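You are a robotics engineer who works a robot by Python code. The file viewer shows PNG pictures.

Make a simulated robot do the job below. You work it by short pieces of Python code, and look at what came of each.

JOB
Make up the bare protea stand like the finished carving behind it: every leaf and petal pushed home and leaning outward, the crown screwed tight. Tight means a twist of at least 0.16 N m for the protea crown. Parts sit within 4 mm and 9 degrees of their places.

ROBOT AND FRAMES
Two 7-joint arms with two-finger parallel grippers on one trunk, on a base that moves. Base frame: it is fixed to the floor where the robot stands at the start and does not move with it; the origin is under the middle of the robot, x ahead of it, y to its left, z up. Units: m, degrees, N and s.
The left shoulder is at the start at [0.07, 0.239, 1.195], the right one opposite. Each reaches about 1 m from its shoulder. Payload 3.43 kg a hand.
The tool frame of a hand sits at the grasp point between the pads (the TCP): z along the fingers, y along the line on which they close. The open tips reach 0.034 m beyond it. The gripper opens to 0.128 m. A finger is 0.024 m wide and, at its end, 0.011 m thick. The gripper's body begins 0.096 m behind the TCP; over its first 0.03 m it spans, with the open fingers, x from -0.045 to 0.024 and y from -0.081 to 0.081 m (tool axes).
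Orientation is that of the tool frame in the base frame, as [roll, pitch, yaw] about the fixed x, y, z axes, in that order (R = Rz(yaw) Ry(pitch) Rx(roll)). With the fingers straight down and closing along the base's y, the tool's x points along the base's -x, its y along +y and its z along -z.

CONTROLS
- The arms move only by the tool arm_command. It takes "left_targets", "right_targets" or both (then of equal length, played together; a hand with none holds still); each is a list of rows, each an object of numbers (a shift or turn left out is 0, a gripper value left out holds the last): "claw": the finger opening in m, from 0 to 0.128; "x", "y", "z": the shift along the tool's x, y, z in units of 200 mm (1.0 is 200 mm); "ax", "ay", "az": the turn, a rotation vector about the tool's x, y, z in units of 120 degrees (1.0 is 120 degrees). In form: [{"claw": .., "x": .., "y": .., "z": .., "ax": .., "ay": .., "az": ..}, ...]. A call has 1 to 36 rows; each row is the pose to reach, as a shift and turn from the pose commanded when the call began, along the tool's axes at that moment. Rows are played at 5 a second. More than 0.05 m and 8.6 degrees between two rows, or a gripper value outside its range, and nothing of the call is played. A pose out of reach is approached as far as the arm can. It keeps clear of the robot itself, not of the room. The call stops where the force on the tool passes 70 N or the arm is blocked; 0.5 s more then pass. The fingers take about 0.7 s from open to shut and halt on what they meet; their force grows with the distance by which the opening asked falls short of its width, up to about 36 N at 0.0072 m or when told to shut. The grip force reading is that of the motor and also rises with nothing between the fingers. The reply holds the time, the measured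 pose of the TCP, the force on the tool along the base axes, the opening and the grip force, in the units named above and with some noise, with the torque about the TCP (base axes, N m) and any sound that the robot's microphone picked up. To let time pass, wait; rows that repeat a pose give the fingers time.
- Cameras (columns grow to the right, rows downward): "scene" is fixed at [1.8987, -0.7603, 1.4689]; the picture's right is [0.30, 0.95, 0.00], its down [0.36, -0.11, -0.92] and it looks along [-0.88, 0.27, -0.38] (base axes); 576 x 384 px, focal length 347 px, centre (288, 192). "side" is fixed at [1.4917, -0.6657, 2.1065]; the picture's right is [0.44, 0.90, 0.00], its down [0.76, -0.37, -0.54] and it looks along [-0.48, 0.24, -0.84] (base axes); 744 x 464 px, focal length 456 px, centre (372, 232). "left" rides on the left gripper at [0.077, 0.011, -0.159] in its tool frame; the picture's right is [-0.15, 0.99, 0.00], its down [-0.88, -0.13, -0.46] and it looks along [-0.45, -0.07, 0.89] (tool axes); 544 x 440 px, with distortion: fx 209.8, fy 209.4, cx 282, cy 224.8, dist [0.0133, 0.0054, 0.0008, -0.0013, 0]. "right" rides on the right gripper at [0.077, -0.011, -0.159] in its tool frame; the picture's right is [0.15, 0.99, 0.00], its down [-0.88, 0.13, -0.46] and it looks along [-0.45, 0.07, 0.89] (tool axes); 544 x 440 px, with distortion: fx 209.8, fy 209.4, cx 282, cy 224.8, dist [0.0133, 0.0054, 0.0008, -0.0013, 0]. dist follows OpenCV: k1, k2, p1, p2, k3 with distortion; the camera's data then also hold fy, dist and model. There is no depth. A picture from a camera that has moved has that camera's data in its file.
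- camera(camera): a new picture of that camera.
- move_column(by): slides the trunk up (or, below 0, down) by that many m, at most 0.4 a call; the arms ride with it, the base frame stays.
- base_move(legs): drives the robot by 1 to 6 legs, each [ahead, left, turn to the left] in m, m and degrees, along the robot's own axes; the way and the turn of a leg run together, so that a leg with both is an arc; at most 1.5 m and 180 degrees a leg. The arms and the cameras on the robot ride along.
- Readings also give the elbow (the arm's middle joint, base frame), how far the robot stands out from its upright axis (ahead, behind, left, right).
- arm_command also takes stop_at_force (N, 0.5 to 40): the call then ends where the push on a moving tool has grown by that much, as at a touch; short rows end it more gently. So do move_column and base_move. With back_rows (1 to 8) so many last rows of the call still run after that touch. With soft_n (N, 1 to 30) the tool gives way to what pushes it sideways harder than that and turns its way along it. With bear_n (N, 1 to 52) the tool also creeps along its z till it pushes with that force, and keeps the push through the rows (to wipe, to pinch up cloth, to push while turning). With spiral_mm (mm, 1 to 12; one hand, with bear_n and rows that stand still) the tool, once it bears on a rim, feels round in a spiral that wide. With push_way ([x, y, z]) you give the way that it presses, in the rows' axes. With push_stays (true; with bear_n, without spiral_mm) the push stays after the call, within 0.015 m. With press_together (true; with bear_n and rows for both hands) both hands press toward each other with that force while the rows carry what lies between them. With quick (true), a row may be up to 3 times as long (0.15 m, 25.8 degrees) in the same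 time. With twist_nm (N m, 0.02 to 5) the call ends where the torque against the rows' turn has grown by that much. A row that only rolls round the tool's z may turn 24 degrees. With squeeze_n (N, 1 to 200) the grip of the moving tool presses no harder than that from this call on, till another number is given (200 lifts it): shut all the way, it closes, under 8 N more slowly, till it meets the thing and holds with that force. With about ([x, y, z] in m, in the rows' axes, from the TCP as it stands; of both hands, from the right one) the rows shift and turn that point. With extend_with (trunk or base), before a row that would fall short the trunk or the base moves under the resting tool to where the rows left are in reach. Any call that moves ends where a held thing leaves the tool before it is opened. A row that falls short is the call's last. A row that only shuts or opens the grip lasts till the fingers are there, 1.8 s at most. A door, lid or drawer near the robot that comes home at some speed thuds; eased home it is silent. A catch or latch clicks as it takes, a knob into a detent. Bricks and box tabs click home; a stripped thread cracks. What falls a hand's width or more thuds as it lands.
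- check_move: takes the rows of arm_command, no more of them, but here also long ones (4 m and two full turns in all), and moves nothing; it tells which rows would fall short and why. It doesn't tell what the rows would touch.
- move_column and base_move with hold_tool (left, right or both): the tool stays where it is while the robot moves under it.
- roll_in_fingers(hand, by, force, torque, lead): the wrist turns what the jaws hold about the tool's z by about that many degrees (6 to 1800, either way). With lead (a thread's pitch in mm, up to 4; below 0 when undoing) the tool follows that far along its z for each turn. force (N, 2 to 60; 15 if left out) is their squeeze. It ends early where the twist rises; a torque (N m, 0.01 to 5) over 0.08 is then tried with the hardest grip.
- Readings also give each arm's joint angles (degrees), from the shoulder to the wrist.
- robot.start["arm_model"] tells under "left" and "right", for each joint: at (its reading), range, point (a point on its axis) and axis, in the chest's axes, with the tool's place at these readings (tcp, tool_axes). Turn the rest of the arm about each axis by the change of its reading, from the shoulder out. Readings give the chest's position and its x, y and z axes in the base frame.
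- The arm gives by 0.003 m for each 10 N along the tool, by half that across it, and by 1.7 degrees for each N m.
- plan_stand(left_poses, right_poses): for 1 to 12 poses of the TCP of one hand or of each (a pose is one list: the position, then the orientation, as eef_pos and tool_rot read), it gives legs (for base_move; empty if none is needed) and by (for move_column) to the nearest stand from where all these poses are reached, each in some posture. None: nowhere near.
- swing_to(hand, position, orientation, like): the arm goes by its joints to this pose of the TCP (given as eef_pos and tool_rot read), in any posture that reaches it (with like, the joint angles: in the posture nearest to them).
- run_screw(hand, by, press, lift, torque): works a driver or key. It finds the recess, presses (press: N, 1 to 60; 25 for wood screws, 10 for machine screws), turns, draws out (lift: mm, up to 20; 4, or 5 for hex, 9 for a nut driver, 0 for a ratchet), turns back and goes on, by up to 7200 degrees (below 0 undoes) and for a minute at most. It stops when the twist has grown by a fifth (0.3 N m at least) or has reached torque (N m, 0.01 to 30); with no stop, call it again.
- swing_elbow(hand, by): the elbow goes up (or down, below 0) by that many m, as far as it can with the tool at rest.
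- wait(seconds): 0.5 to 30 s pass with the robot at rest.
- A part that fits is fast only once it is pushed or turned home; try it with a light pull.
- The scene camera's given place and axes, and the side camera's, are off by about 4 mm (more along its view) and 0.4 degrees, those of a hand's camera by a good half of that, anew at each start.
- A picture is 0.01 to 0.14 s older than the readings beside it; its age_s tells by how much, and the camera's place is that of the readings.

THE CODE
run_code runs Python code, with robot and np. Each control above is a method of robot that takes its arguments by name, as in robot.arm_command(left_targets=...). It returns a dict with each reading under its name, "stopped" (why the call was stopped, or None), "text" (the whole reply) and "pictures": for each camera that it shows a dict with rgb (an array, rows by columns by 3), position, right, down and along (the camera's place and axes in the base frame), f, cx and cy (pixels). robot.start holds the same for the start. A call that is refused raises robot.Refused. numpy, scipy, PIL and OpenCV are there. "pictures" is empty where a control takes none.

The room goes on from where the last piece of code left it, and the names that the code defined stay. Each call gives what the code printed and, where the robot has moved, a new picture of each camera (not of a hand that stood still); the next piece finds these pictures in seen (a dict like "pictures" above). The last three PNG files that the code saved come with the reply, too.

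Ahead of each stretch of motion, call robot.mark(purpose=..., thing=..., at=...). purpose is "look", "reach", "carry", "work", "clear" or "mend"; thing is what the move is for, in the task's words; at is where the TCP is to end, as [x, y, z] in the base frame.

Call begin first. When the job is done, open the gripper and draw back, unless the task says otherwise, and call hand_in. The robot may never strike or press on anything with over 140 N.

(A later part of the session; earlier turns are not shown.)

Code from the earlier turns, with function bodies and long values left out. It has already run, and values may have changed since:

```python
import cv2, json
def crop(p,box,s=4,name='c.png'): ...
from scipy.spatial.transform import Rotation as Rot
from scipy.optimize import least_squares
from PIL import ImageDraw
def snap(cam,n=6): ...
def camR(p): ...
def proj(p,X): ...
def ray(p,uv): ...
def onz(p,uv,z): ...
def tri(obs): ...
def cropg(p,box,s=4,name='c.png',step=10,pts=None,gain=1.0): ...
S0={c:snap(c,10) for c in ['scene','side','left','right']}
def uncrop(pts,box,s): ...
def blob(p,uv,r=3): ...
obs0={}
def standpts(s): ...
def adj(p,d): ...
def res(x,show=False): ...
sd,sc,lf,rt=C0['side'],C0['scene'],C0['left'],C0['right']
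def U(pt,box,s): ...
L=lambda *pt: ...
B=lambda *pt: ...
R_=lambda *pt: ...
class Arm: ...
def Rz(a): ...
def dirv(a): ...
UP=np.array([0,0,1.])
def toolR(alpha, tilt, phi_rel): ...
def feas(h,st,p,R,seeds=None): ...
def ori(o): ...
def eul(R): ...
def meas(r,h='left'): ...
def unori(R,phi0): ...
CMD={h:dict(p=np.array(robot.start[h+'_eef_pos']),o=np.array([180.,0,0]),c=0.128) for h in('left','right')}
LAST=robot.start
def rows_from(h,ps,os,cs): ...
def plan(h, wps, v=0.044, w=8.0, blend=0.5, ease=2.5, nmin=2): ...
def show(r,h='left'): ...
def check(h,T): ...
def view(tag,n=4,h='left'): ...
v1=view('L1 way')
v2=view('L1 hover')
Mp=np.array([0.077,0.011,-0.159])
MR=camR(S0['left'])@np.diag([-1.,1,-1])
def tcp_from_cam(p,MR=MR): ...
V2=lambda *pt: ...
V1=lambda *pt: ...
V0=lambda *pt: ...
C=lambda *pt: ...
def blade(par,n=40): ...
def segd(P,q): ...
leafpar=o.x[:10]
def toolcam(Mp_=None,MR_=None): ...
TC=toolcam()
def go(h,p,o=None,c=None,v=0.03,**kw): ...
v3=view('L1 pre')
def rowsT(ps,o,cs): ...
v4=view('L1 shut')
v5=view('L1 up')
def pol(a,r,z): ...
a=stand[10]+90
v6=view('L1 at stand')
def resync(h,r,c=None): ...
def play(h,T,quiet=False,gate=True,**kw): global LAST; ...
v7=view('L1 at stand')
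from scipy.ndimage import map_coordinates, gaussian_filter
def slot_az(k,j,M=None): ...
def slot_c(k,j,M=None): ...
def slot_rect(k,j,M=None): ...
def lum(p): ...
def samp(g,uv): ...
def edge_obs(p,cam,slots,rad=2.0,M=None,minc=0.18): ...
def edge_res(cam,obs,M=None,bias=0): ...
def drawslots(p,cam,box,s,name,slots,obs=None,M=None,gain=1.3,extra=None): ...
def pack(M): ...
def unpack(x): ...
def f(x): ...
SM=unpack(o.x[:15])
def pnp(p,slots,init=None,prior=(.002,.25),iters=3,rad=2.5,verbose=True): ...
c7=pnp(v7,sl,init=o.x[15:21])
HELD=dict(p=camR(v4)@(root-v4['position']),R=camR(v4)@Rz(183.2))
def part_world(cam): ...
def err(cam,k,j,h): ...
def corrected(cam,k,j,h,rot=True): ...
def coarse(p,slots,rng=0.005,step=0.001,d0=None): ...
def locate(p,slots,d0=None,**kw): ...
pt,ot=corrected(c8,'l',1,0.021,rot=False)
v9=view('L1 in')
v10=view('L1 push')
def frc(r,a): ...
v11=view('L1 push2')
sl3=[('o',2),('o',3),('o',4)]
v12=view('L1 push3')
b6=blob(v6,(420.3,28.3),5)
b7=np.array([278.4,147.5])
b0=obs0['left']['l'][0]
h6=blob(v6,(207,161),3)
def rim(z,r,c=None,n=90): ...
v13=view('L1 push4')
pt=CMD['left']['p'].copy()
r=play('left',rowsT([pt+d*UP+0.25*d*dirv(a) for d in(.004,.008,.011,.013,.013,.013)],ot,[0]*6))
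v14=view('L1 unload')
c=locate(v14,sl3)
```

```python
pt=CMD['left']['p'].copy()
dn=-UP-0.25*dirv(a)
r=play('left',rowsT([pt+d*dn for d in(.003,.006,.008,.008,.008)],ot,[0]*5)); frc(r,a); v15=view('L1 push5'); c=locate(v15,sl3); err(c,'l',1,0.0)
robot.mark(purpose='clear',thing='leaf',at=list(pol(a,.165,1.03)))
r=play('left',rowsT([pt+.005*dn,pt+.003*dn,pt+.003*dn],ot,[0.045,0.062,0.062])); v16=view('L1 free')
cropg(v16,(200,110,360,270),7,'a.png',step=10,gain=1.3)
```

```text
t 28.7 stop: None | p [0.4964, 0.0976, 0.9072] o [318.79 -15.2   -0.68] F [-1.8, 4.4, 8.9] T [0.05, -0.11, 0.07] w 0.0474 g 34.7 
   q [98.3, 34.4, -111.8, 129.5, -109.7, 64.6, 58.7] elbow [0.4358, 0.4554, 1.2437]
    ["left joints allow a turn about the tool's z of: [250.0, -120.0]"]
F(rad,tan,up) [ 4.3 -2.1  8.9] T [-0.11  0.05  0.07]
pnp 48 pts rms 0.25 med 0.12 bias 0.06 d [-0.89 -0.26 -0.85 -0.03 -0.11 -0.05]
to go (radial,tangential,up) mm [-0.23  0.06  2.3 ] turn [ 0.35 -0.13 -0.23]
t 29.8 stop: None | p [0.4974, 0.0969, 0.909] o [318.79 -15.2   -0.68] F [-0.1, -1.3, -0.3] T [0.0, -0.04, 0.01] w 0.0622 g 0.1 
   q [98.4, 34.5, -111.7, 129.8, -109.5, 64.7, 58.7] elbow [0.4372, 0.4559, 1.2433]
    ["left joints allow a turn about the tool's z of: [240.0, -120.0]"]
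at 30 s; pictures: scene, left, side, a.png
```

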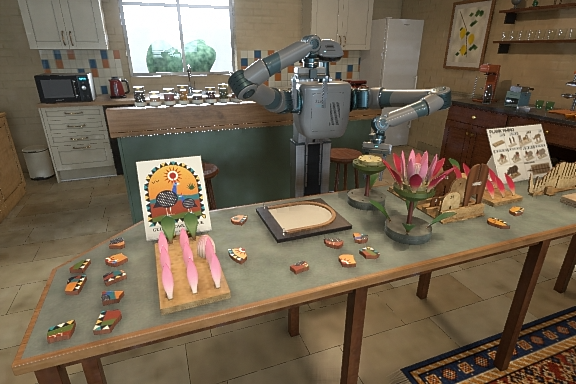

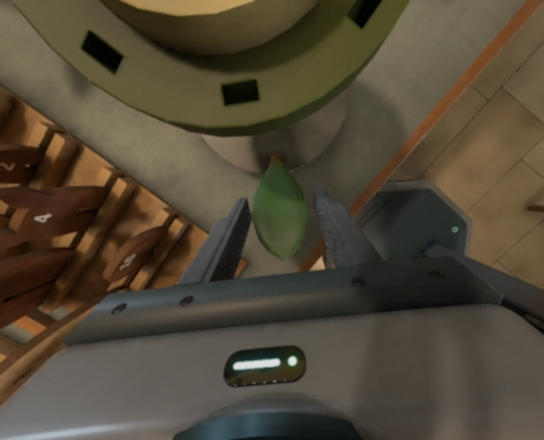

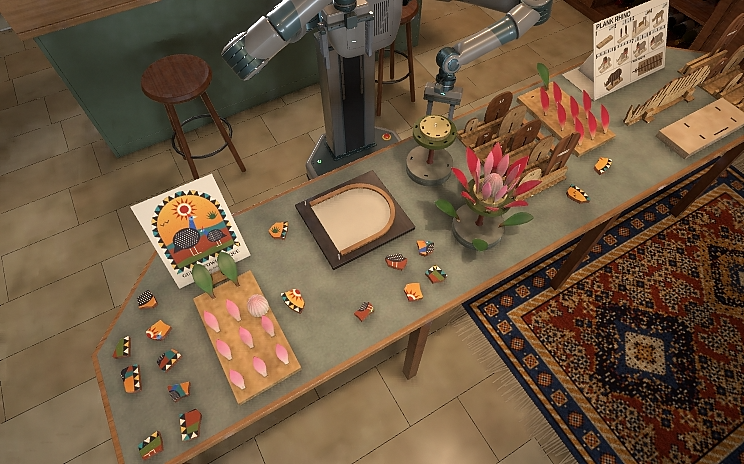

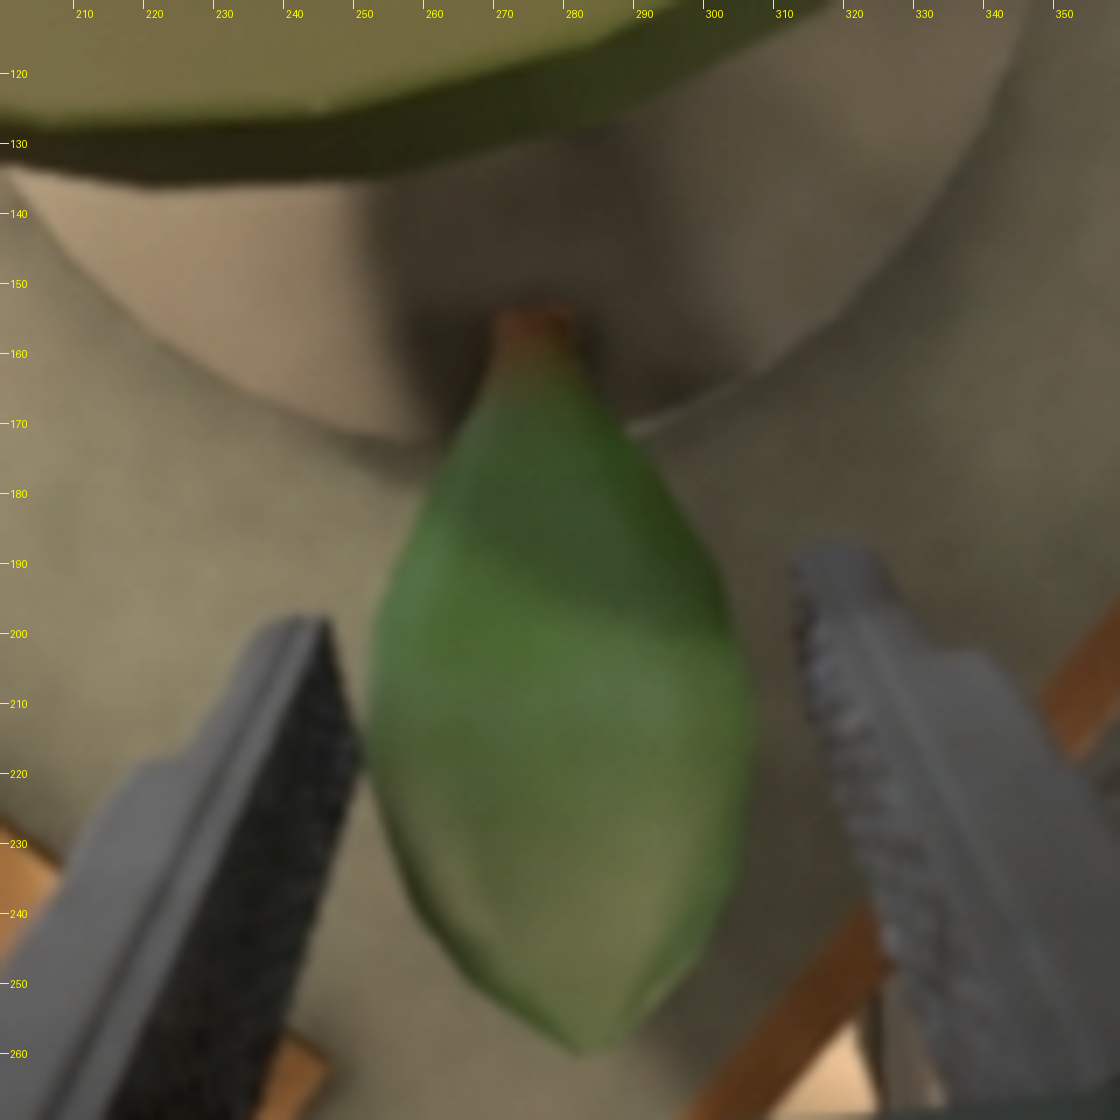

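```python
def chans(p,kind):
    key='ch'+kind
    if key not in p:
        a=p['rgb'].astype(float); s=a.sum(2)+20
        p[key]=gaussian_filter(((a[...,1]-a[...,0])/s if kind=='l' else (a[...,2]-a[...,1])/s),0.6)
    return p[key]
PART={}
def pose_pts(P,pose):  # pose: (p,R)
    return pose[0]+P@pose[1].T
def normals2(Q):
    d=np.gradient(Q,axis=0); d/=np.linalg.norm(d,axis=1)[:,None]+1e-9; n=np.c_[d[:,1],-d[:,0]]
    area=np.sum(Q[:,0]*np.roll(Q[:,1],-1)-np.roll(Q[:,0],-1)*Q[:,1]); return n*np.sign(area)
def find_edges(p,Q,N,rad=2.0,ming=6):
    a=p['rgb'].astype(float); ds=np.arange(-rad-1,rad+1.01,.25); out=np.full(len(Q),np.nan); D=np.c_[-N[:,1],N[:,0]]
    pr=np.mean([np.stack([samp(a[...,c],Q[:,None]+s*D[:,None]+ds[None,:,None]*N[:,None]) for c in range(3)],-1) for s in(-.7,0,.7)],0)
    gr=np.linalg.norm(pr[:,4:]-pr[:,:-4],axis=2); dd=ds[2:-2]
    for m in range(len(Q)):
        g=gr[m]; i=np.argmax(g)
        if i<1 or i>len(g)-2 or g[i]<ming or not(2<Q[m,0]<541 and 2<Q[m,1]<437): continue
        w=np.clip(g-.6*g[i],0,None)*(np.abs(dd-dd[i])<1.4); out[m]=w@dd/w.sum()
    return out
def finger_mask(w):
    # pixels covered by the fingers and the body, for an opening w
    m=np.zeros((440,544),np.uint8)
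    for s in(-1,1):
        for z0,z1,t in((.0,.036,.012),(-.1,.005,.019)):
            C8=np.array([[x,s*(w/2+y),z] for x in(-.0125,.0135) for y in(0.0005,t) for z in(z0,z1)])
            cv2.fillConvexPoly(m,cv2.convexHull((proj(TC,C8)+[-1.3,-1.4]).round().astype(np.int32)),1)
    cv2.fillConvexPoly(m,np.array([[0,300],[544,245],[544,440],[0,440]],np.int32),1)
    return cv2.dilate(m,np.ones((3,3),np.uint8))
def fit_part(p,kind,pose,cam=None,sig=(.004,.004,.0008,1.,1.,2.),search=0.005,mask=True,P=None,verbose=True):
    cam=cam or p; P=PART[kind] if P is None else P; fm=finger_mask(p['w']) if mask else np.zeros((440,544),np.uint8)
    mk=lambda x:(pose[0]+pose[1]@x[:3],pose[1]@Rot.from_rotvec(np.radians(x[3:6])).as_matrix())
    vis=lambda Q:samp(fm.astype(float),Q)<0.3
    x=np.zeros(6)
    if search:
        g=chans(p,kind); best=-9
        for dx in np.arange(-search,search+1e-9,.001):
            for dy in np.arange(-search,search+1e-9,.001):
                xx=np.r_[dx,dy,0,0,0,0]; Q=proj(cam,pose_pts(P,mk(xx))); N=normals2(Q); s=np.sum(np.clip(samp(g,Q-1.5*N)-samp(g,Q+1.5*N),-.08,.08)*vis(Q))
                if s>best: best=s; x=xx
    for it in range(3):
        Q=proj(cam,pose_pts(P,mk(x))); N=normals2(Q); d=find_edges(p,Q,N,2.5 if it==0 else 1.75); ok=~np.isnan(d)&vis(Q); E=Q[ok]+d[ok,None]*N[ok]; Nk=N[ok]
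        o=least_squares(lambda x:np.r_[((proj(cam,pose_pts(P[ok],mk(x)))-E)*Nk).sum(1)/.4,x/np.array(sig)],x,loss='soft_l1',x_scale=[1e-3]*3+[1]*3); x=o.x
    e=o.fun[:ok.sum()]*.4; p['pfit']=(mk(x),E,np.median(np.abs(e)),ok.sum())
    if verbose: print('part',ok.sum(),'of',len(P),'med',np.median(np.abs(e)).round(2),'d',(x*[1e3,1e3,1e3,1,1,1]).round(2))
    return mk(x)
def drawpart(p,kind,pose,box,s,name,cam=None,gain=1.3,E=None,slots=(),P=None):
    cam=cam or p; ex=[proj(cam,pose_pts(PART[kind] if P is None else P,pose))]
    for z in(0,-.016): ex.append(proj(cam,pose_pts(np.array([[x,y,z] for x,y in[(.0028,.006),(-.0028,.006),(-.0028,-.006),(.0028,-.006),(.0028,.006)]]),pose)))
    drawslots(p,cam,box,s,name,slots,[(0,0,0,e) for e in (p['pfit'][1] if E is None and 'pfit' in p else [] if E is None else E)],gain=gain,extra=ex)
# leaf outline in its own frame (x: lean, z: up), refined on the picture taken before the grasp
c,e1,e2=blade(np.r_[0,0,0,0,leafpar[4:]],n=34); Pl=np.r_[e1[1:-1],e2[::-1][1:-1]]
pose3=(onz(v3,(276.7,157.3),0.8195),Rz(183.0))
pp=fit_part(v3,'l',pose3,P=Pl,search=.002,mask=False)
for it in range(2):
    W=pose_pts(Pl,pp); Q=proj(v3,W); N=normals2(Q); d=find_edges(v3,Q,N,2.5); d=np.where(np.isnan(d),0,d)
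    Wn=np.array([onz(v3,q,w[2]) for q,w in zip(Q+d[:,None]*N,W)]); Pl=(Wn-pp[0])@pp[1]
tipd=onz(v3,(288.0,261.2),.893)-pose3[0]; al3=np.degrees(np.arctan2(tipd[1],tipd[0]))%360; print(al3)
pose3=(pose3[0],Rz(al3)); PART['l']=(Wn-pose3[0])@pose3[1]
for q in (v2,v3): fit_part(q,'l',pose3)
def held_pose(cam): return part_world(cam)
for q in (v5,v6,v7,v9,v11): fit_part(q,'l',held_pose(q),search=0,sig=(.002,.002,.0005,1,1,2))
fit_part(v2,'l',(pose3[0]+.08*dirv(93.7),pose3[1]))
drawpart(v7,'l',v7['pfit'][0],(220,130,340,270),7,'a.png')
drawpart(v2,'l',v2['pfit'][0],(180,130,320,240),7,'b.png')
```

```text
part 62 of 64 med 0.34 d [-0.06  0.1  -0.15 -0.18 -0.63  0.24]
183.10516365126853
part 62 of 64 med 0.08 d [ 0.19 -1.3  -1.56 -0.14 -0.23  0.14]
part 61 of 64 med 0.01 d [ 0.05 -0.01 -0.   -0.09 -0.09 -0.07]
part 42 of 64 med 0.11 d [-0.11  0.2   0.1   0.33  0.02  0.01]
part 43 of 64 med 0.2 d [-0.11 -0.13 -0.4   0.23  0.52  0.16]
part 37 of 64 med 0.25 d [ 0.19 -0.52  0.14  0.01 -0.16  0.52]
part 39 of 64 med 0.15 d [-2.1   0.44 -0.37  0.57  2.8  -0.68]
part 38 of 64 med 0.21 d [-1.19 -0.53  1.31 -0.14  1.15  0.27]
part 51 of 64 med 0.28 d [-3.49  1.46 -0.14  0.53  4.63 -3.97]
at 30 s; pictures: a.png, b.png
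```

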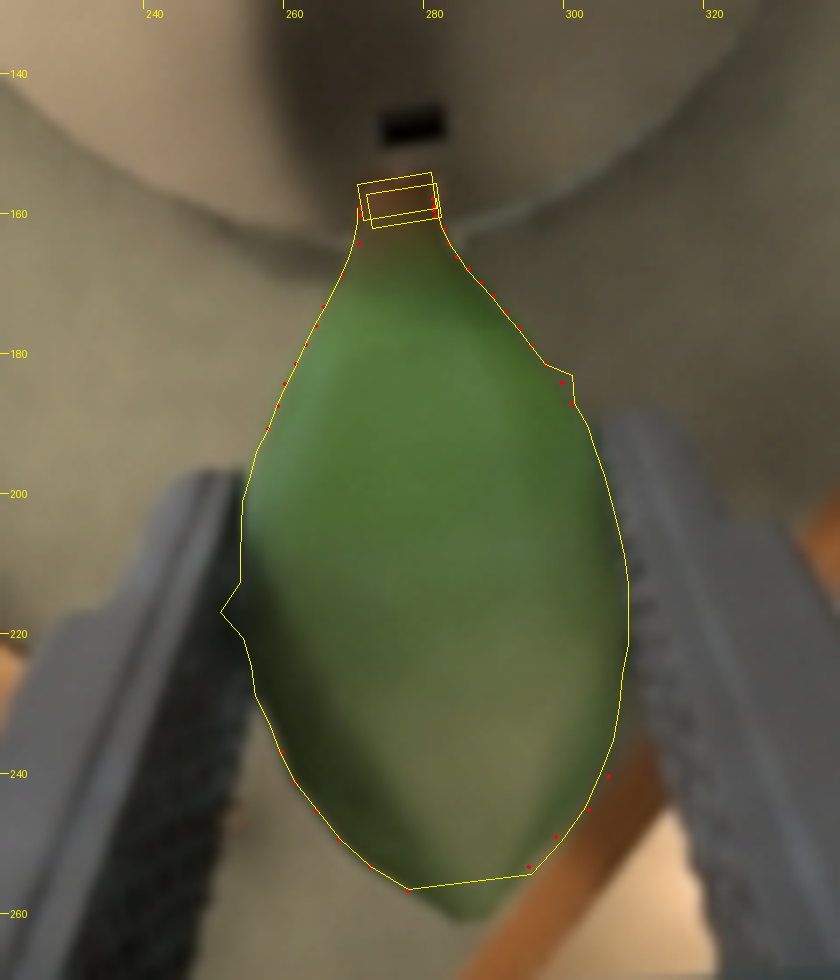

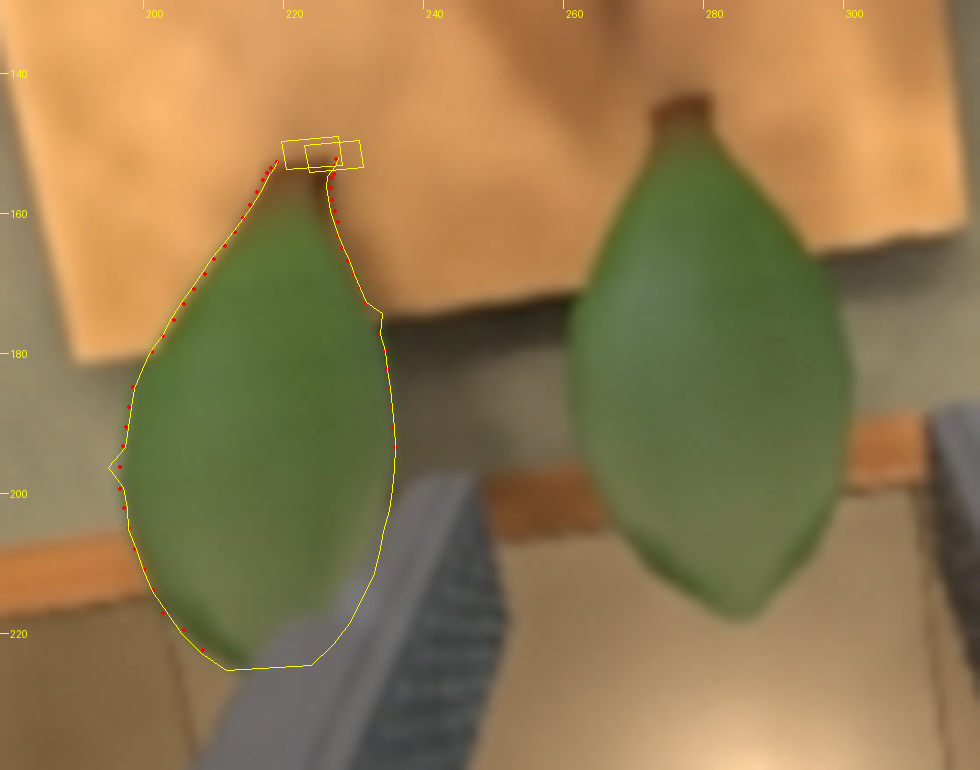

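```python
from scipy.ndimage import median_filter, gaussian_filter1d
Pl=PART['l']; A_,B_=Pl[:32],Pl[32:][::-1].copy(); B_[:,1]*=-1
bad=np.linalg.norm(A_-B_,axis=1)>0.0012
c_=(A_+B_)/2; s_=np.arange(32)
for j in range(2): c_[:,j]=np.interp(s_,s_[~bad],c_[~bad,j])
to=lambda uv,z:(onz(v3,uv,z)-pose3[0])@pose3[1]
tipP=to((288.0,261.3),.893); endx=to((276.5,155.1),.8195)[0]; print(tipP,endx,bad.sum())
t2=to((281.5,258.6),.8927); t2[1]=abs(t2[1])*np.sign(c_[20,1]); tipP[1]=0
half=np.r_[c_,[t2]]; mir=half[::-1]*[1,-1,1]; sg=np.sign(c_[20,1])
PART['l']=np.r_[[[endx,0,0],[endx,sg*.002,0],[endx,sg*.004,0]],half,[tipP],mir,[[endx,-sg*.004,0],[endx,-sg*.002,0]]]
TRAYSIG=(.004,.004,.0008,.5,.5,1.5)
for q in (v2,v3): fit_part(q,'l',pose3,sig=TRAYSIG)
for q in (v5,v6,v7,v9,v11): fit_part(q,'l',held_pose(q),search=0,sig=(.002,.002,.0005,.7,.7,1.5))
# tool pose against the part at a good grasp (in the camera's frame)
GR={'l':dict(p=camR(v4)@(onz(v4,(276.7,157.3),0.8195)-v4['position']),R=camR(v4)@Rz(183.05))}
resync('left',LAST); CMD['left']['o']=np.array(ot); print(CMD['left'])
zt=ori(CMD['left']['o'])[:,2]; p0=CMD['left']['p']
g2=np.array([0.4000,0.6575,0.8915]); z2=ori([363,-15,0])[:,2]
robot.mark(purpose='reach',thing='leaf',at=list(g2))
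T=plan('left',[(p0-0.075*zt,None,0.062),([0.445,0.25,1.04],[332,-15,0],None),([0.41,0.48,1.03],[355,-15,0],None),(g2-0.095*z2,[363,-15,0],None),(g2-0.06*z2,None,0.06)],v=0.044)
r=play('left',T); v=view('L2 hover')
pose=fit_part(v,'l',(pose3[0]+.08*dirv(93.7),pose3[1]),sig=TRAYSIG)
drawpart(v,'l',pose,(220,120,340,250),6,'a.png')
cropg(snap('side',4),(400,90,480,190),8,'c.png',step=10)
```

```text
[ 0.0953 -0.      0.0735] -0.0023641349890559755 2
part 69 of 72 med 0.13 d [-0.18 -1.12 -1.49 -0.03  0.08  0.5 ]
part 69 of 72 med 0.06 d [ 0.07  0.07 -0.06 -0.14 -0.08  0.22]
part 52 of 72 med 0.11 d [ 0.07  0.21 -0.02  0.   -0.11  0.1 ]
part 50 of 72 med 0.19 d [-1.12  0.18 -0.02 -0.27  1.9  -0.26]
part 45 of 72 med 0.17 d [-0.05 -0.34  0.18 -0.43  0.18  0.29]
part 42 of 72 med 0.21 d [-0.62  0.04 -0.08 -0.02  0.77  0.  ]
part 45 of 72 med 0.25 d [-1.28 -0.3   1.24 -0.3   1.32  0.22]
{'p': array([0.4974, 0.0969, 0.909 ]), 'o': array([318.6949, -14.9274,  -0.336 ]), 'c': np.float64(0.062)}
t 34.8 stop: None | p [0.3852, 0.6557, 0.9501] o [362.86 -15.4    0.29] F [-0.2, 0.4, 0.3] T [0.03, 0.0, -0.02] w 0.06 g 0.0 
   q [119.2, 108.2, -113.1, 113.0, -98.5, 82.6, 9.1] elbow [-0.0153, 0.6567, 1.1388]
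    ["left joints allow a turn about the tool's z of: [180.0, -160.0]"]
part 69 of 72 med 0.12 d [ 1.13  0.41 -0.24 -0.07  0.07  0.39]
at 35 s; pictures: scene, left, side, a.png, c.png
```

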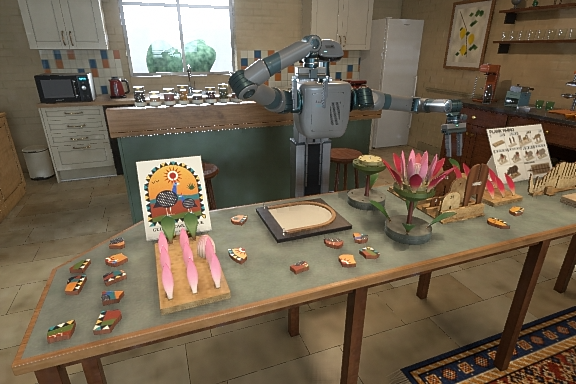

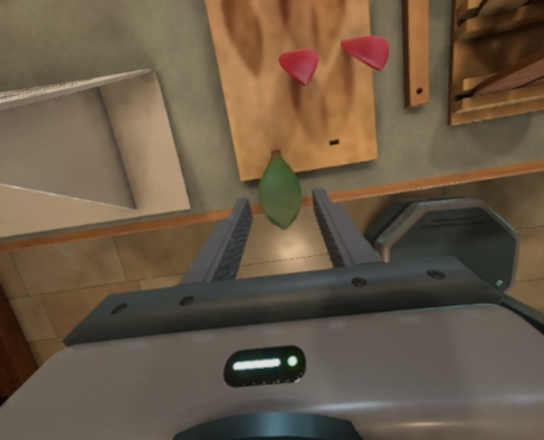

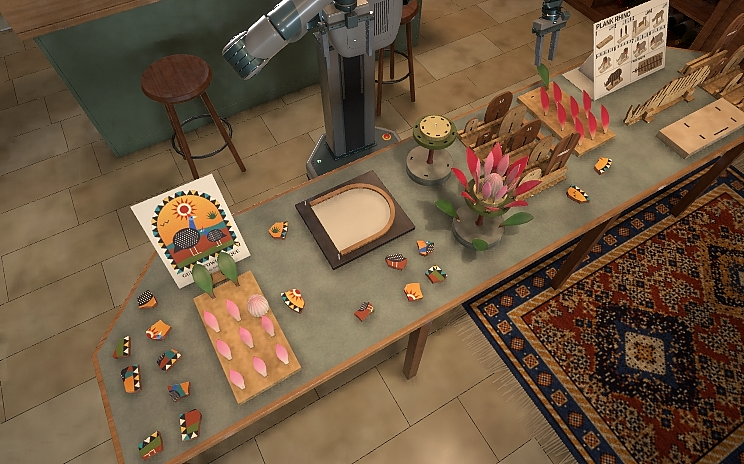

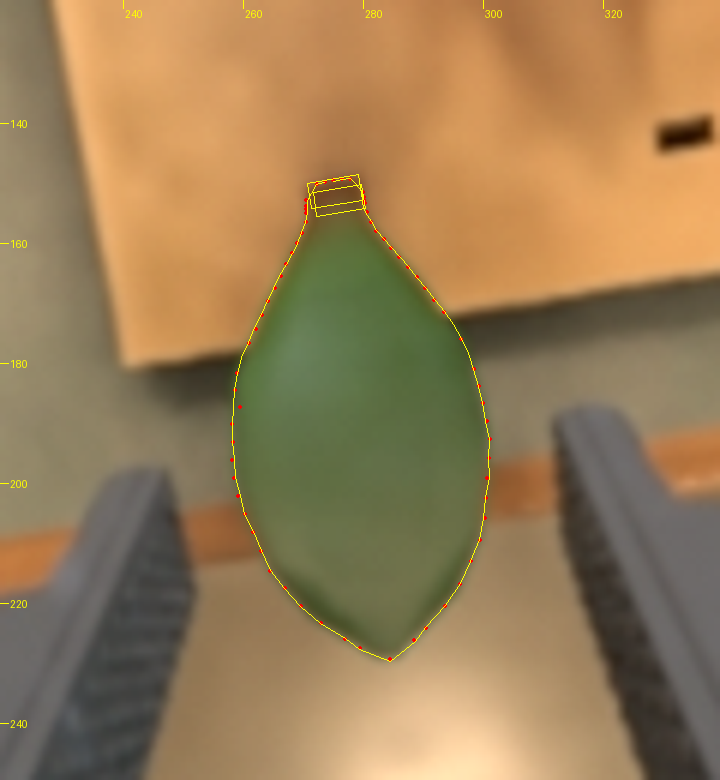

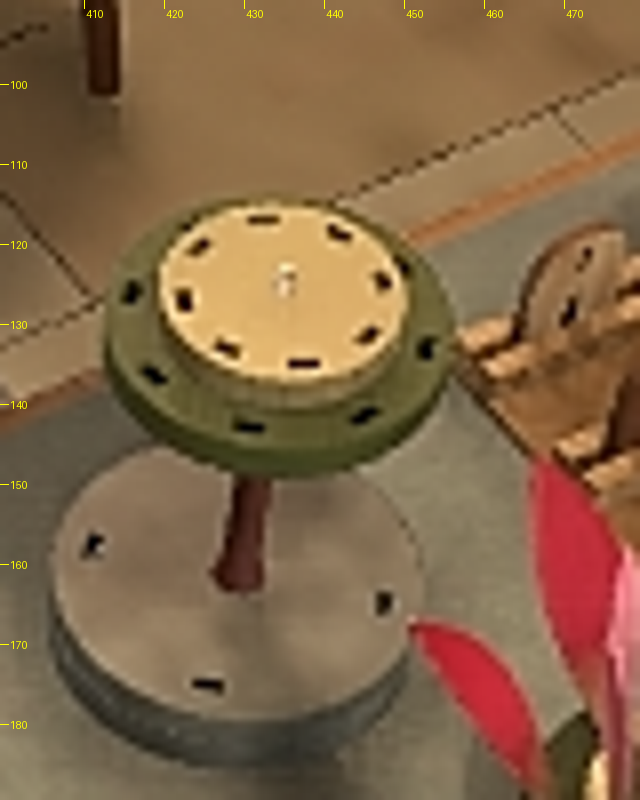

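```python
def cmd_for(cam,cur,des):
    # move the hand so that a thing now at pose cur (riding with the hand) comes to pose des
    t,_=tcp_from_cam(cam); dR=des[1]@cur[1].T; tn=des[0]+dR@(t-cur[0])
    return CMD['left']['p']+tn-t,unori(dR@ori(CMD['left']['o']),CMD['left']['o'][0])
def in_cam(cam,pose): return dict(p=camR(cam)@(pose[0]-cam['position']),R=camR(cam)@pose[1])
def from_cam(cam,H): return cam['position']+camR(cam).T@H['p'],camR(cam).T@H['R']
def upright(pose,al=None):
    al=np.degrees(np.arctan2(pose[1][1,0],pose[1][0,0])) if al is None else al; return pose[0],Rz(al)
def grasp(v,kind,pose,key=None,w0=None,tag=''):
    global HELD
    G=GR[key or kind]; pt,ot=cmd_for(v,from_cam(v,G),upright(pose)); print('grasp at',pt,ot.round(1))
    T=plan('left',[(pt,ot,w0)],v=0.025,ease=1.5); T=np.r_[T,rowsT([pt]*2,ot,[0,0])]
    r=play('left',T); q=view(tag+' shut'); ps=fit_part(q,kind,from_cam(q,G),search=.002,sig=(.002,.002,.0008,.7,.7,1.5)); HELD=in_cam(q,ps); return q
def lift_rows(h=0.026):
    p=CMD['left']['p']; return rowsT([p+d*UP for d in np.array([.12,.35,.65,1.0])*h],CMD['left']['o'],[0]*4)
def with_lift(wps,h=0.026,**kw):
    L_=lift_rows(h); keep=dict(CMD['left']); CMD['left']=dict(keep,p=L_[-1,:3])
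    try: T=plan('left',wps,**kw)
    finally: CMD['left']=keep
    return np.r_[L_,T]
def place_cmd(v,k,j,h,out=0.0,phi=None):
    a=slot_az(k,j); pt,ot=cmd_for(v,from_cam(v,HELD),(slot_c(k,j)+h*UP+out*dirv(a),Rz(a)))
    if phi is not None: ot[0]=phi+(ot[0]-phi+180)%360-180
    return pt,ot
q=grasp(v,'l',pose,tag='L2')
drawpart(q,'l',from_cam(q,HELD),(220,130,340,270),6,'a.png')
a=slot_az('l',0); pt,ot=place_cmd(q,'l',0,0.03,0.012,phi=228); print(pt,ot)
T=with_lift([([0.42,0.62,1.04],[355,-15,0],0),([0.60,0.33,1.10],[280,-15,0],0),(pt+.035*dirv(a)+.09*UP,ot,0),(pt+.015*dirv(a)+.03*UP,None,0),(pt,None,0)])
print(len(T),check('left',T))
```

```text
grasp at [0.399 0.659 0.89 ] [363.8 -14.9  -0.6]
t 37.1 stop: None | p [0.3981, 0.6562, 0.8914] o [363.7  -14.8   -0.78] F [-0.6, 0.1, 1.6] T [-0.01, 0.01, -0.04] w 0.0471 g 35.7 
   q [116.8, 105.5, -122.2, 110.7, -102.5, 72.2, 11.9] elbow [-0.0023, 0.6578, 1.1435]
    ["left joints allow a turn about the tool's z of: [180.0, -160.0]"]
part 51 of 72 med 0.09 d [-0.49 -0.38  0.8  -0.42 -0.01  0.3 ]
[0.6829 0.1215 0.9377] [228.4859 -15.2206   0.1882]
27 every row is in reach
at 37 s; pictures: scene, left, side, a.png
```

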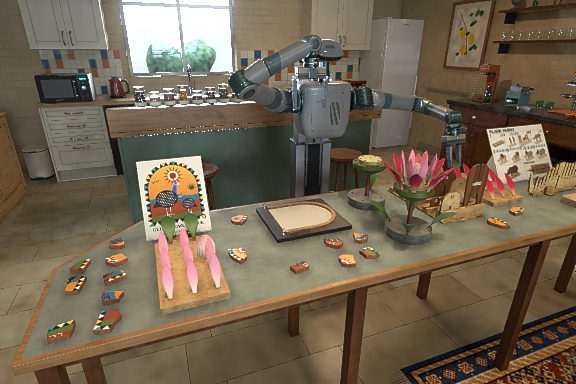

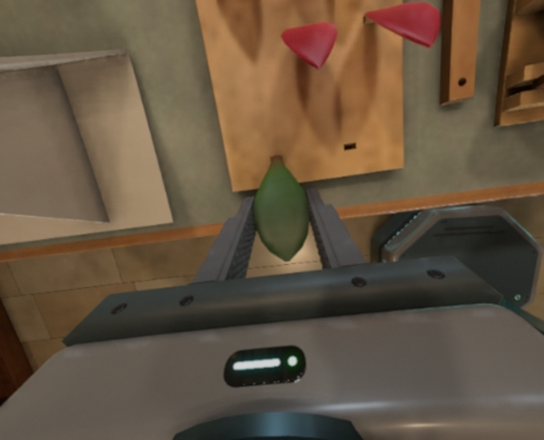

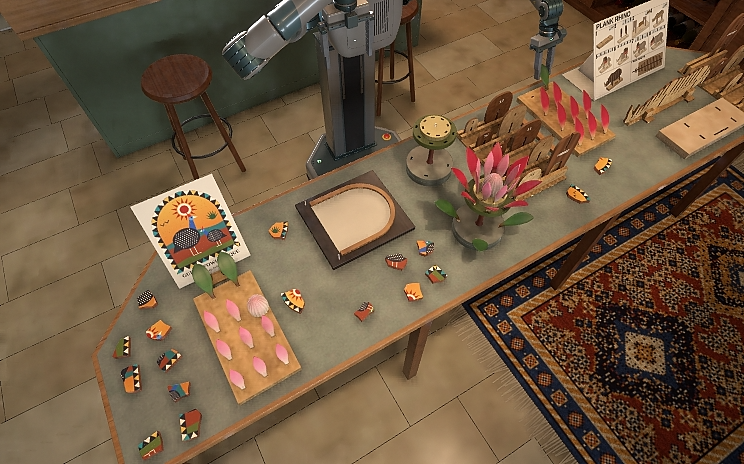

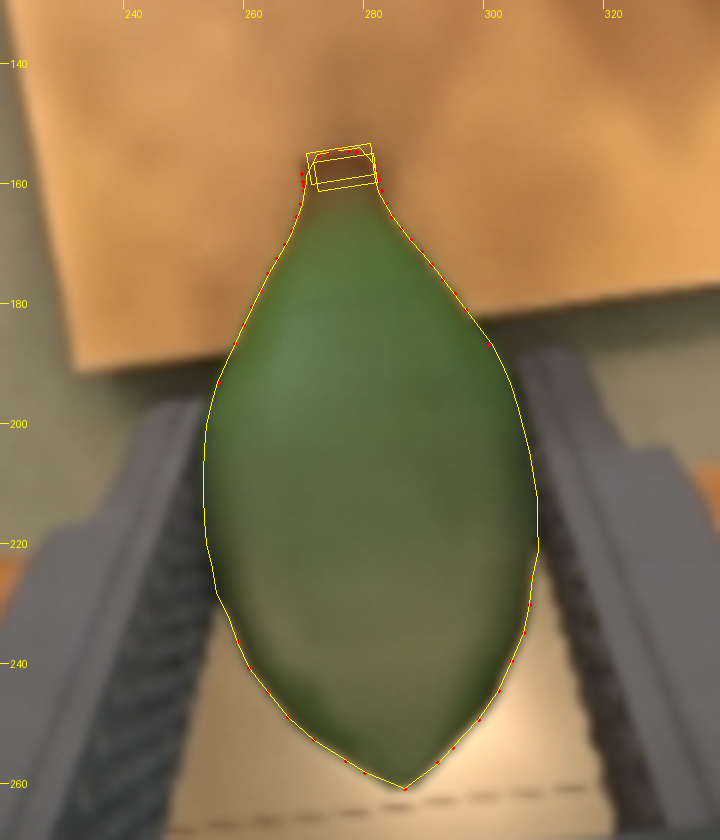

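```python
def hand_boxes(w):
    B=[]
    for s in(-1,1):
        for z0,z1,t in((.004,.035,.0115),(-.096,.004,.018)):
            y=sorted([s*w/2,s*(w/2+t)]); B.append(('finger',[-.0125,y[0],z0],[.0125,y[1],z1]))
    B+=[('body',[-.045,-.081,-.126],[.024,.081,-.096]),('housing',[-.042,-.081,-.17],[.042,.081,-.12]),('camera',[.03,-.015,-.195],[.098,.037,-.148]),('wrist',[-.05,-.05,-.29],[.05,.05,-.17])]
    return B
def boxdist(P,lo,hi):
    d=np.maximum(np.array(lo)-P,P-np.array(hi)); return np.linalg.norm(np.maximum(d,0),axis=1)+np.minimum(d.max(1),0)
def bladecloud(par):
    c,e1,e2=blade(par,n=16); return np.r_[c,e1,e2,(c+e1)/2,(c+e2)/2]
BL={'l':list(leafpar[4:]),'o':[22,52,.116,.036,.5,.8],'i':[4,18,.113,.03,.5,.8]}
def partcloud(k,p,al): return bladecloud(np.r_[p,al,BL[k]])
def disc(c,z,r): return np.r_[rim(z,r,c,36),rim(z,r*.6,c,20),[np.r_[c,z]]]
def boxcloud(lo,hi,st=.012):
    return np.array(np.meshgrid(*[np.linspace(a,b,max(2,int((b-a)/st)+1)) for a,b in zip(lo,hi)])).reshape(3,-1).T
MC=np.array([0.8995,0.026]); OBS={}
OBS['model']=np.concatenate([partcloud(k,np.r_[MC,SM[k][1]]+SM[k][0]*dirv(a),a) for k,az in(('o',np.arange(8)*45+9),('i',np.arange(8)*45+31.5),('l',np.arange(4)*90+54)) for a in az]+[disc(MC,1.0,.075),disc(MC,.837,.086)])
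OBS['stand']=np.r_[disc(SM['c'],1.018,.052),disc(SM['c'],1.001,.075),disc(SM['c'],.988,.075),disc(SM['c'],.837,.086)]
OBS['rack']=np.r_[boxcloud([.47,.33,.85],[.78,.45,.955],.02),boxcloud([.47,.2,.84],[.86,.33,.90],.02),boxcloud([.82,.33,.9],[.86,.44,1.04],.015),boxcloud([.80,.21,.9],[.86,.33,.93],.02)]
def quad(a,b,c,d,n=14): s=np.linspace(0,1,n); return np.array([(np.array(a)*(1-u)+np.array(b)*u)*(1-v)+(np.array(d)*(1-u)+np.array(c)*u)*v for u in s for v in s])
OBS['card']=quad([.528,-.944,1.073],[.516,-.706,1.073],[.612,-.70,.80],[.625,-.94,.80],20)
OBS['rhino']=np.r_[quad([.436,.80,1.066],[.436,1.05,1.066],[.588,1.05,.81],[.588,.798,.81]),quad([.436,.80,1.066],[.39,.79,.81],[.39,.79,.81],[.588,.798,.81])]
OBS['l1']=partcloud('l',slot_c('l',1),slot_az('l',1))
def clear(T,w=None,held=None,skip=(),top=4):
    out={}
    for t in T:
        R=ori(t[3:6]); ww=max(t[6],w or 0)
        for n,P in OBS.items():
            if n in skip: continue
            Q=(P-t[:3])@R; Q=Q[np.abs(Q).max(1)<.35]
            if not len(Q): continue
            for b,lo,hi in hand_boxes(ww): out[n,b]=min(out.get((n,b),9),boxdist(Q,lo,hi).min())
            if held is not None: out[n,'part']=min(out.get((n,'part'),9),np.linalg.norm(Q[:,None]-held[None],axis=2).min())
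    s=sorted(out.items(),key=lambda kv:kv[1])[:top]; print('clearance mm',[(k[0]+'/'+k[1],round(v*1e3)) for k,v in s]); return s[0][1] if s else 9
def heldcloud(k):
    p=Mp+MR.T@HELD['p']; R=MR.T@HELD['R']; return p+np.r_[partcloud(k,[0,0,0],0)[::2],[[0,0,-.017],[0,0,-.008]]]@R.T
clear(np.r_[T,rowsT([pt-.012*dirv(a)-.03*UP],ot,[0])],w=.047,held=heldcloud('l'),top=8)
def drawhand(p,cam,box,s,name,pose,w,pts=None):
    im=cropg(p,box,s,name,step=20,gain=1.3,pts=pts); d=ImageDraw.Draw(im)
    for b,lo,hi in hand_boxes(w):
        C8=np.array([[x,y,z] for x in(lo[0],hi[0]) for y in(lo[1],hi[1]) for z in(lo[2],hi[2])]); Q=(proj(cam,pose[0]+C8@pose[1].T)-box[:2]+.5)*s
        for i in range(8):
            for j in(1,2,4):
                if not i&j: d.line([tuple(Q[i]),tuple(Q[i|j])],fill='yellow')
    im.save(name)
s1=snap('scene',4); s2=snap('side',4)
drawhand(s1,sc,(420,100,490,180),12,'a.png',meas(LAST),.047)
drawhand(s2,sd,(510,0,590,90),10,'b.png',meas(LAST),.047)
cropg(s2,(425,135,545,260),7,'c.png',pts=proj(sd,OBS['model'][::5]))
```

```text
clearance mm [('stand/part', 13), ('model/housing', 13), ('model/body', 13), ('rack/part', 24), ('model/wrist', 44), ('stand/finger', 48), ('model/finger', 51), ('rack/finger', 51)]
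at 37 s; pictures: a.png, b.png, c.png
```

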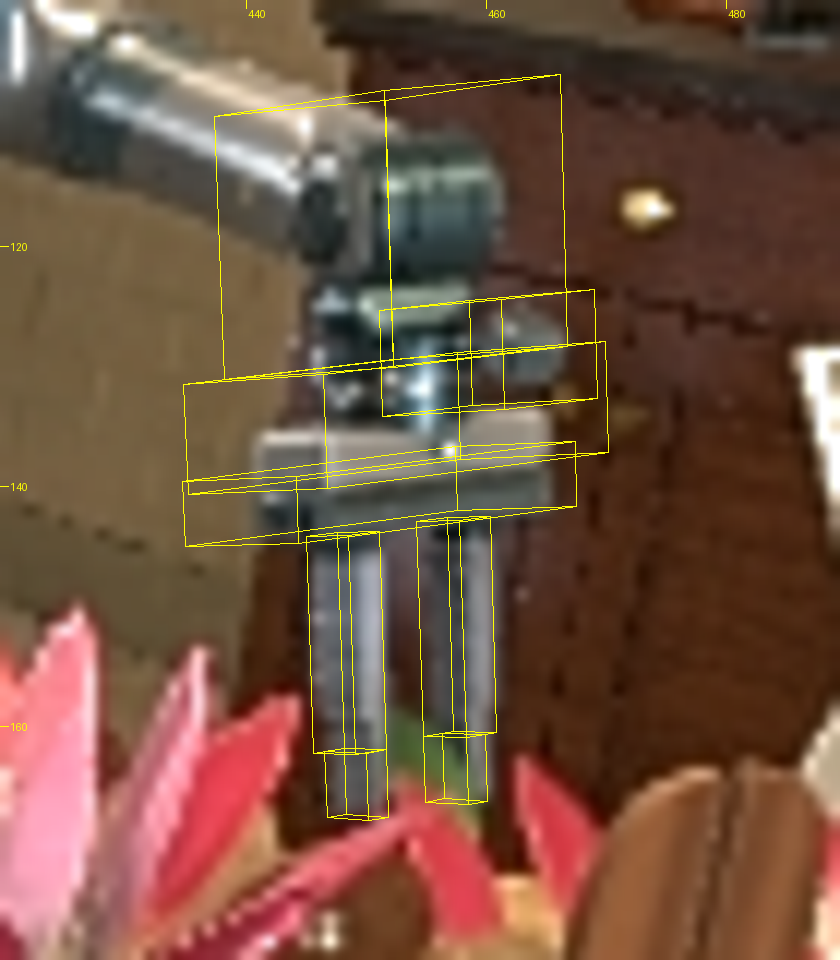

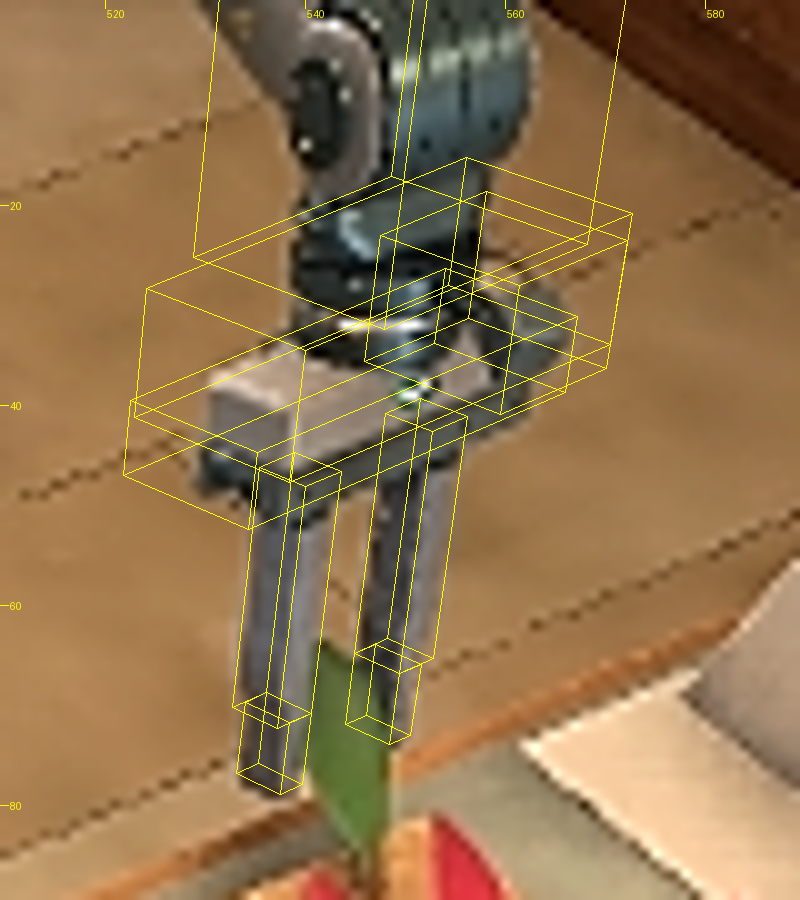

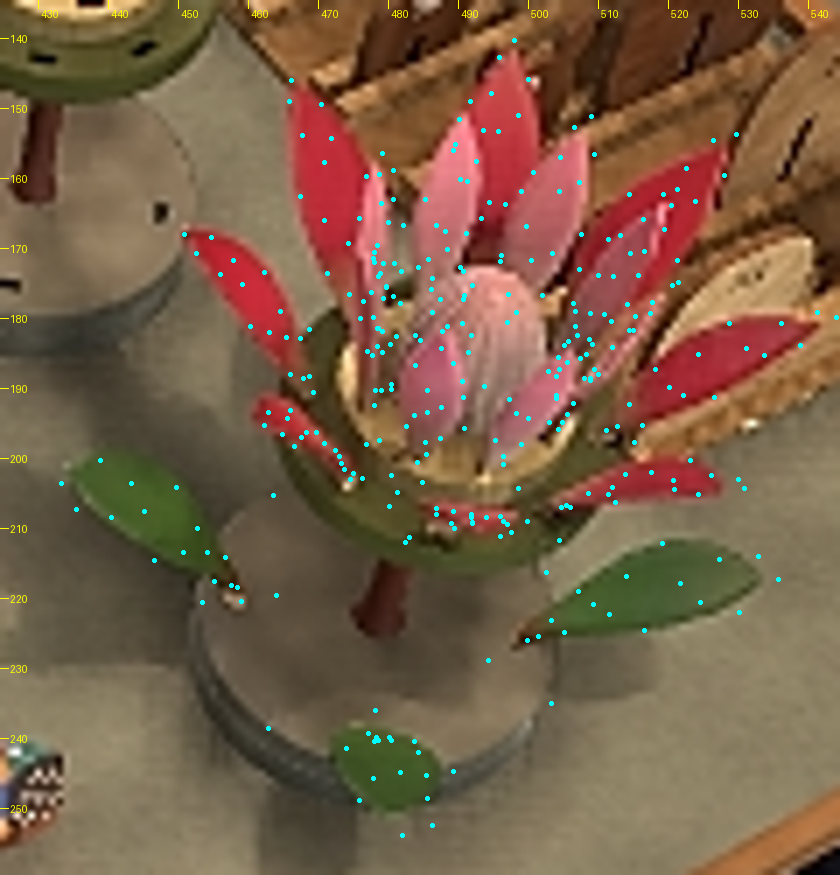

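```python
def hand_boxes(w):
    B=[]
    for s in(-1,1):
        for z0,z1,t in((.004,.035,.0115),(-.096,.004,.018)):
            y=sorted([s*w/2,s*(w/2+t)]); B.append(('finger',[-.0125,y[0],z0],[.0125,y[1],z1]))
    yb=max(.072,w/2+.019)
    B+=[('body',[-.045,-yb,-.15],[.026,yb,-.096]),('camera',[.02,-.012,-.19],[.096,.034,-.145]),('wrist',[-.045,-.045,-.29],[.045,.045,-.15])]
    return B
FILLED={('l',1)}
def vis_slots(cam,kinds='io',w=0.047,hide=None):
    fm=finger_mask(w); out=[]
    for k in kinds:
        for j in range(4 if k=='l' else 8):
            if (k,j) in FILLED: continue
            c=slot_rect(k,j)
            if ((c-cam['position'])@camR(cam)[2]).min()<0.03: continue
            Q=proj(cam,c); m=Q.mean(0)
            if not(4<m[0]<540 and 4<m[1]<300) or samp(fm.astype(float),Q).max()>0.3: continue
            if k=='o':
                d=cam['position']-c; X=c+d*((SM['i'][1]-SM['o'][1])/d[:,2])[:,None]
                if np.linalg.norm(X[:,:2]-SM['c'],axis=1).min()<0.0535: continue
            if hide is not None and samp(hide.astype(float),np.r_[Q,[m]]).max()>0.3: continue
            out.append((k,j))
    return out
HELDSIG=(.001,.001,.0004,.4,.4,.8)
def look(kind,k,j,h,tag,name='a.png',refit=True,box=(110,0,430,270)):
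    global HELD
    v=view(tag); sl=vis_slots(v,w=v['w']); c=locate(v,sl)
    ps=fit_part(v,kind,from_cam(c,HELD),cam=c,search=0,sig=HELDSIG)
    if refit: HELD=in_cam(c,ps)
    err(c,k,j,h)
    if name: drawpart(v,kind,from_cam(c,HELD),box,3.4,name,cam=c,E=list(v['pfit'][1])+[o[3] for o in v['ob']],slots=sl+[(k,j)])
    return v,c
pt,ot=place_cmd(q,'l',0,0.028,0.0,phi=228)
robot.mark(purpose='carry',thing='leaf',at=list(pt-0.028*UP))
T=with_lift([([0.42,0.62,1.045],[355,-15,0],0),([0.60,0.33,1.10],[280,-15,0],0),(pt+.042*dirv(a)+.09*UP,ot,0),(pt+.02*dirv(a)+.03*UP,None,0),(pt,None,0)])
assert clear(T,w=.047,held=heldcloud('l'))>0.008
r=play('left',T); v,c=look('l','l',0,0.028,'L2 over',refit=False)
```

```text
clearance mm [('stand/part', 19), ('model/body', 22), ('rack/part', 29), ('model/wrist', 49)]
t 43.9 stop: None | p [0.673, 0.1121, 0.9384] o [228.57 -15.2    0.2 ] F [0.5, -0.3, 0.5] T [0.01, 0.0, -0.01] w 0.0471 g 35.9 
   q [95.4, 24.9, -104.3, 76.0, -67.0, 77.9, -84.8] elbow [0.4719, 0.3915, 1.2279]
    ["left joints allow a turn about the tool's z of: [90.0, -270.0]"]
pnp 82 pts rms 0.22 med 0.16 bias -0.02 d [ 2.12  0.28 -1.88 -0.14  0.36 -0.03]
part 47 of 72 med 0.16 d [ 0.83 -0.35 -0.5  -0.16 -0.54  0.19]
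to go (radial,tangential,up) mm [-1.5  -2.98 -0.54] turn [-0.31 -0.35  0.08]
at 44 s; pictures: scene, left, side, a.png
```

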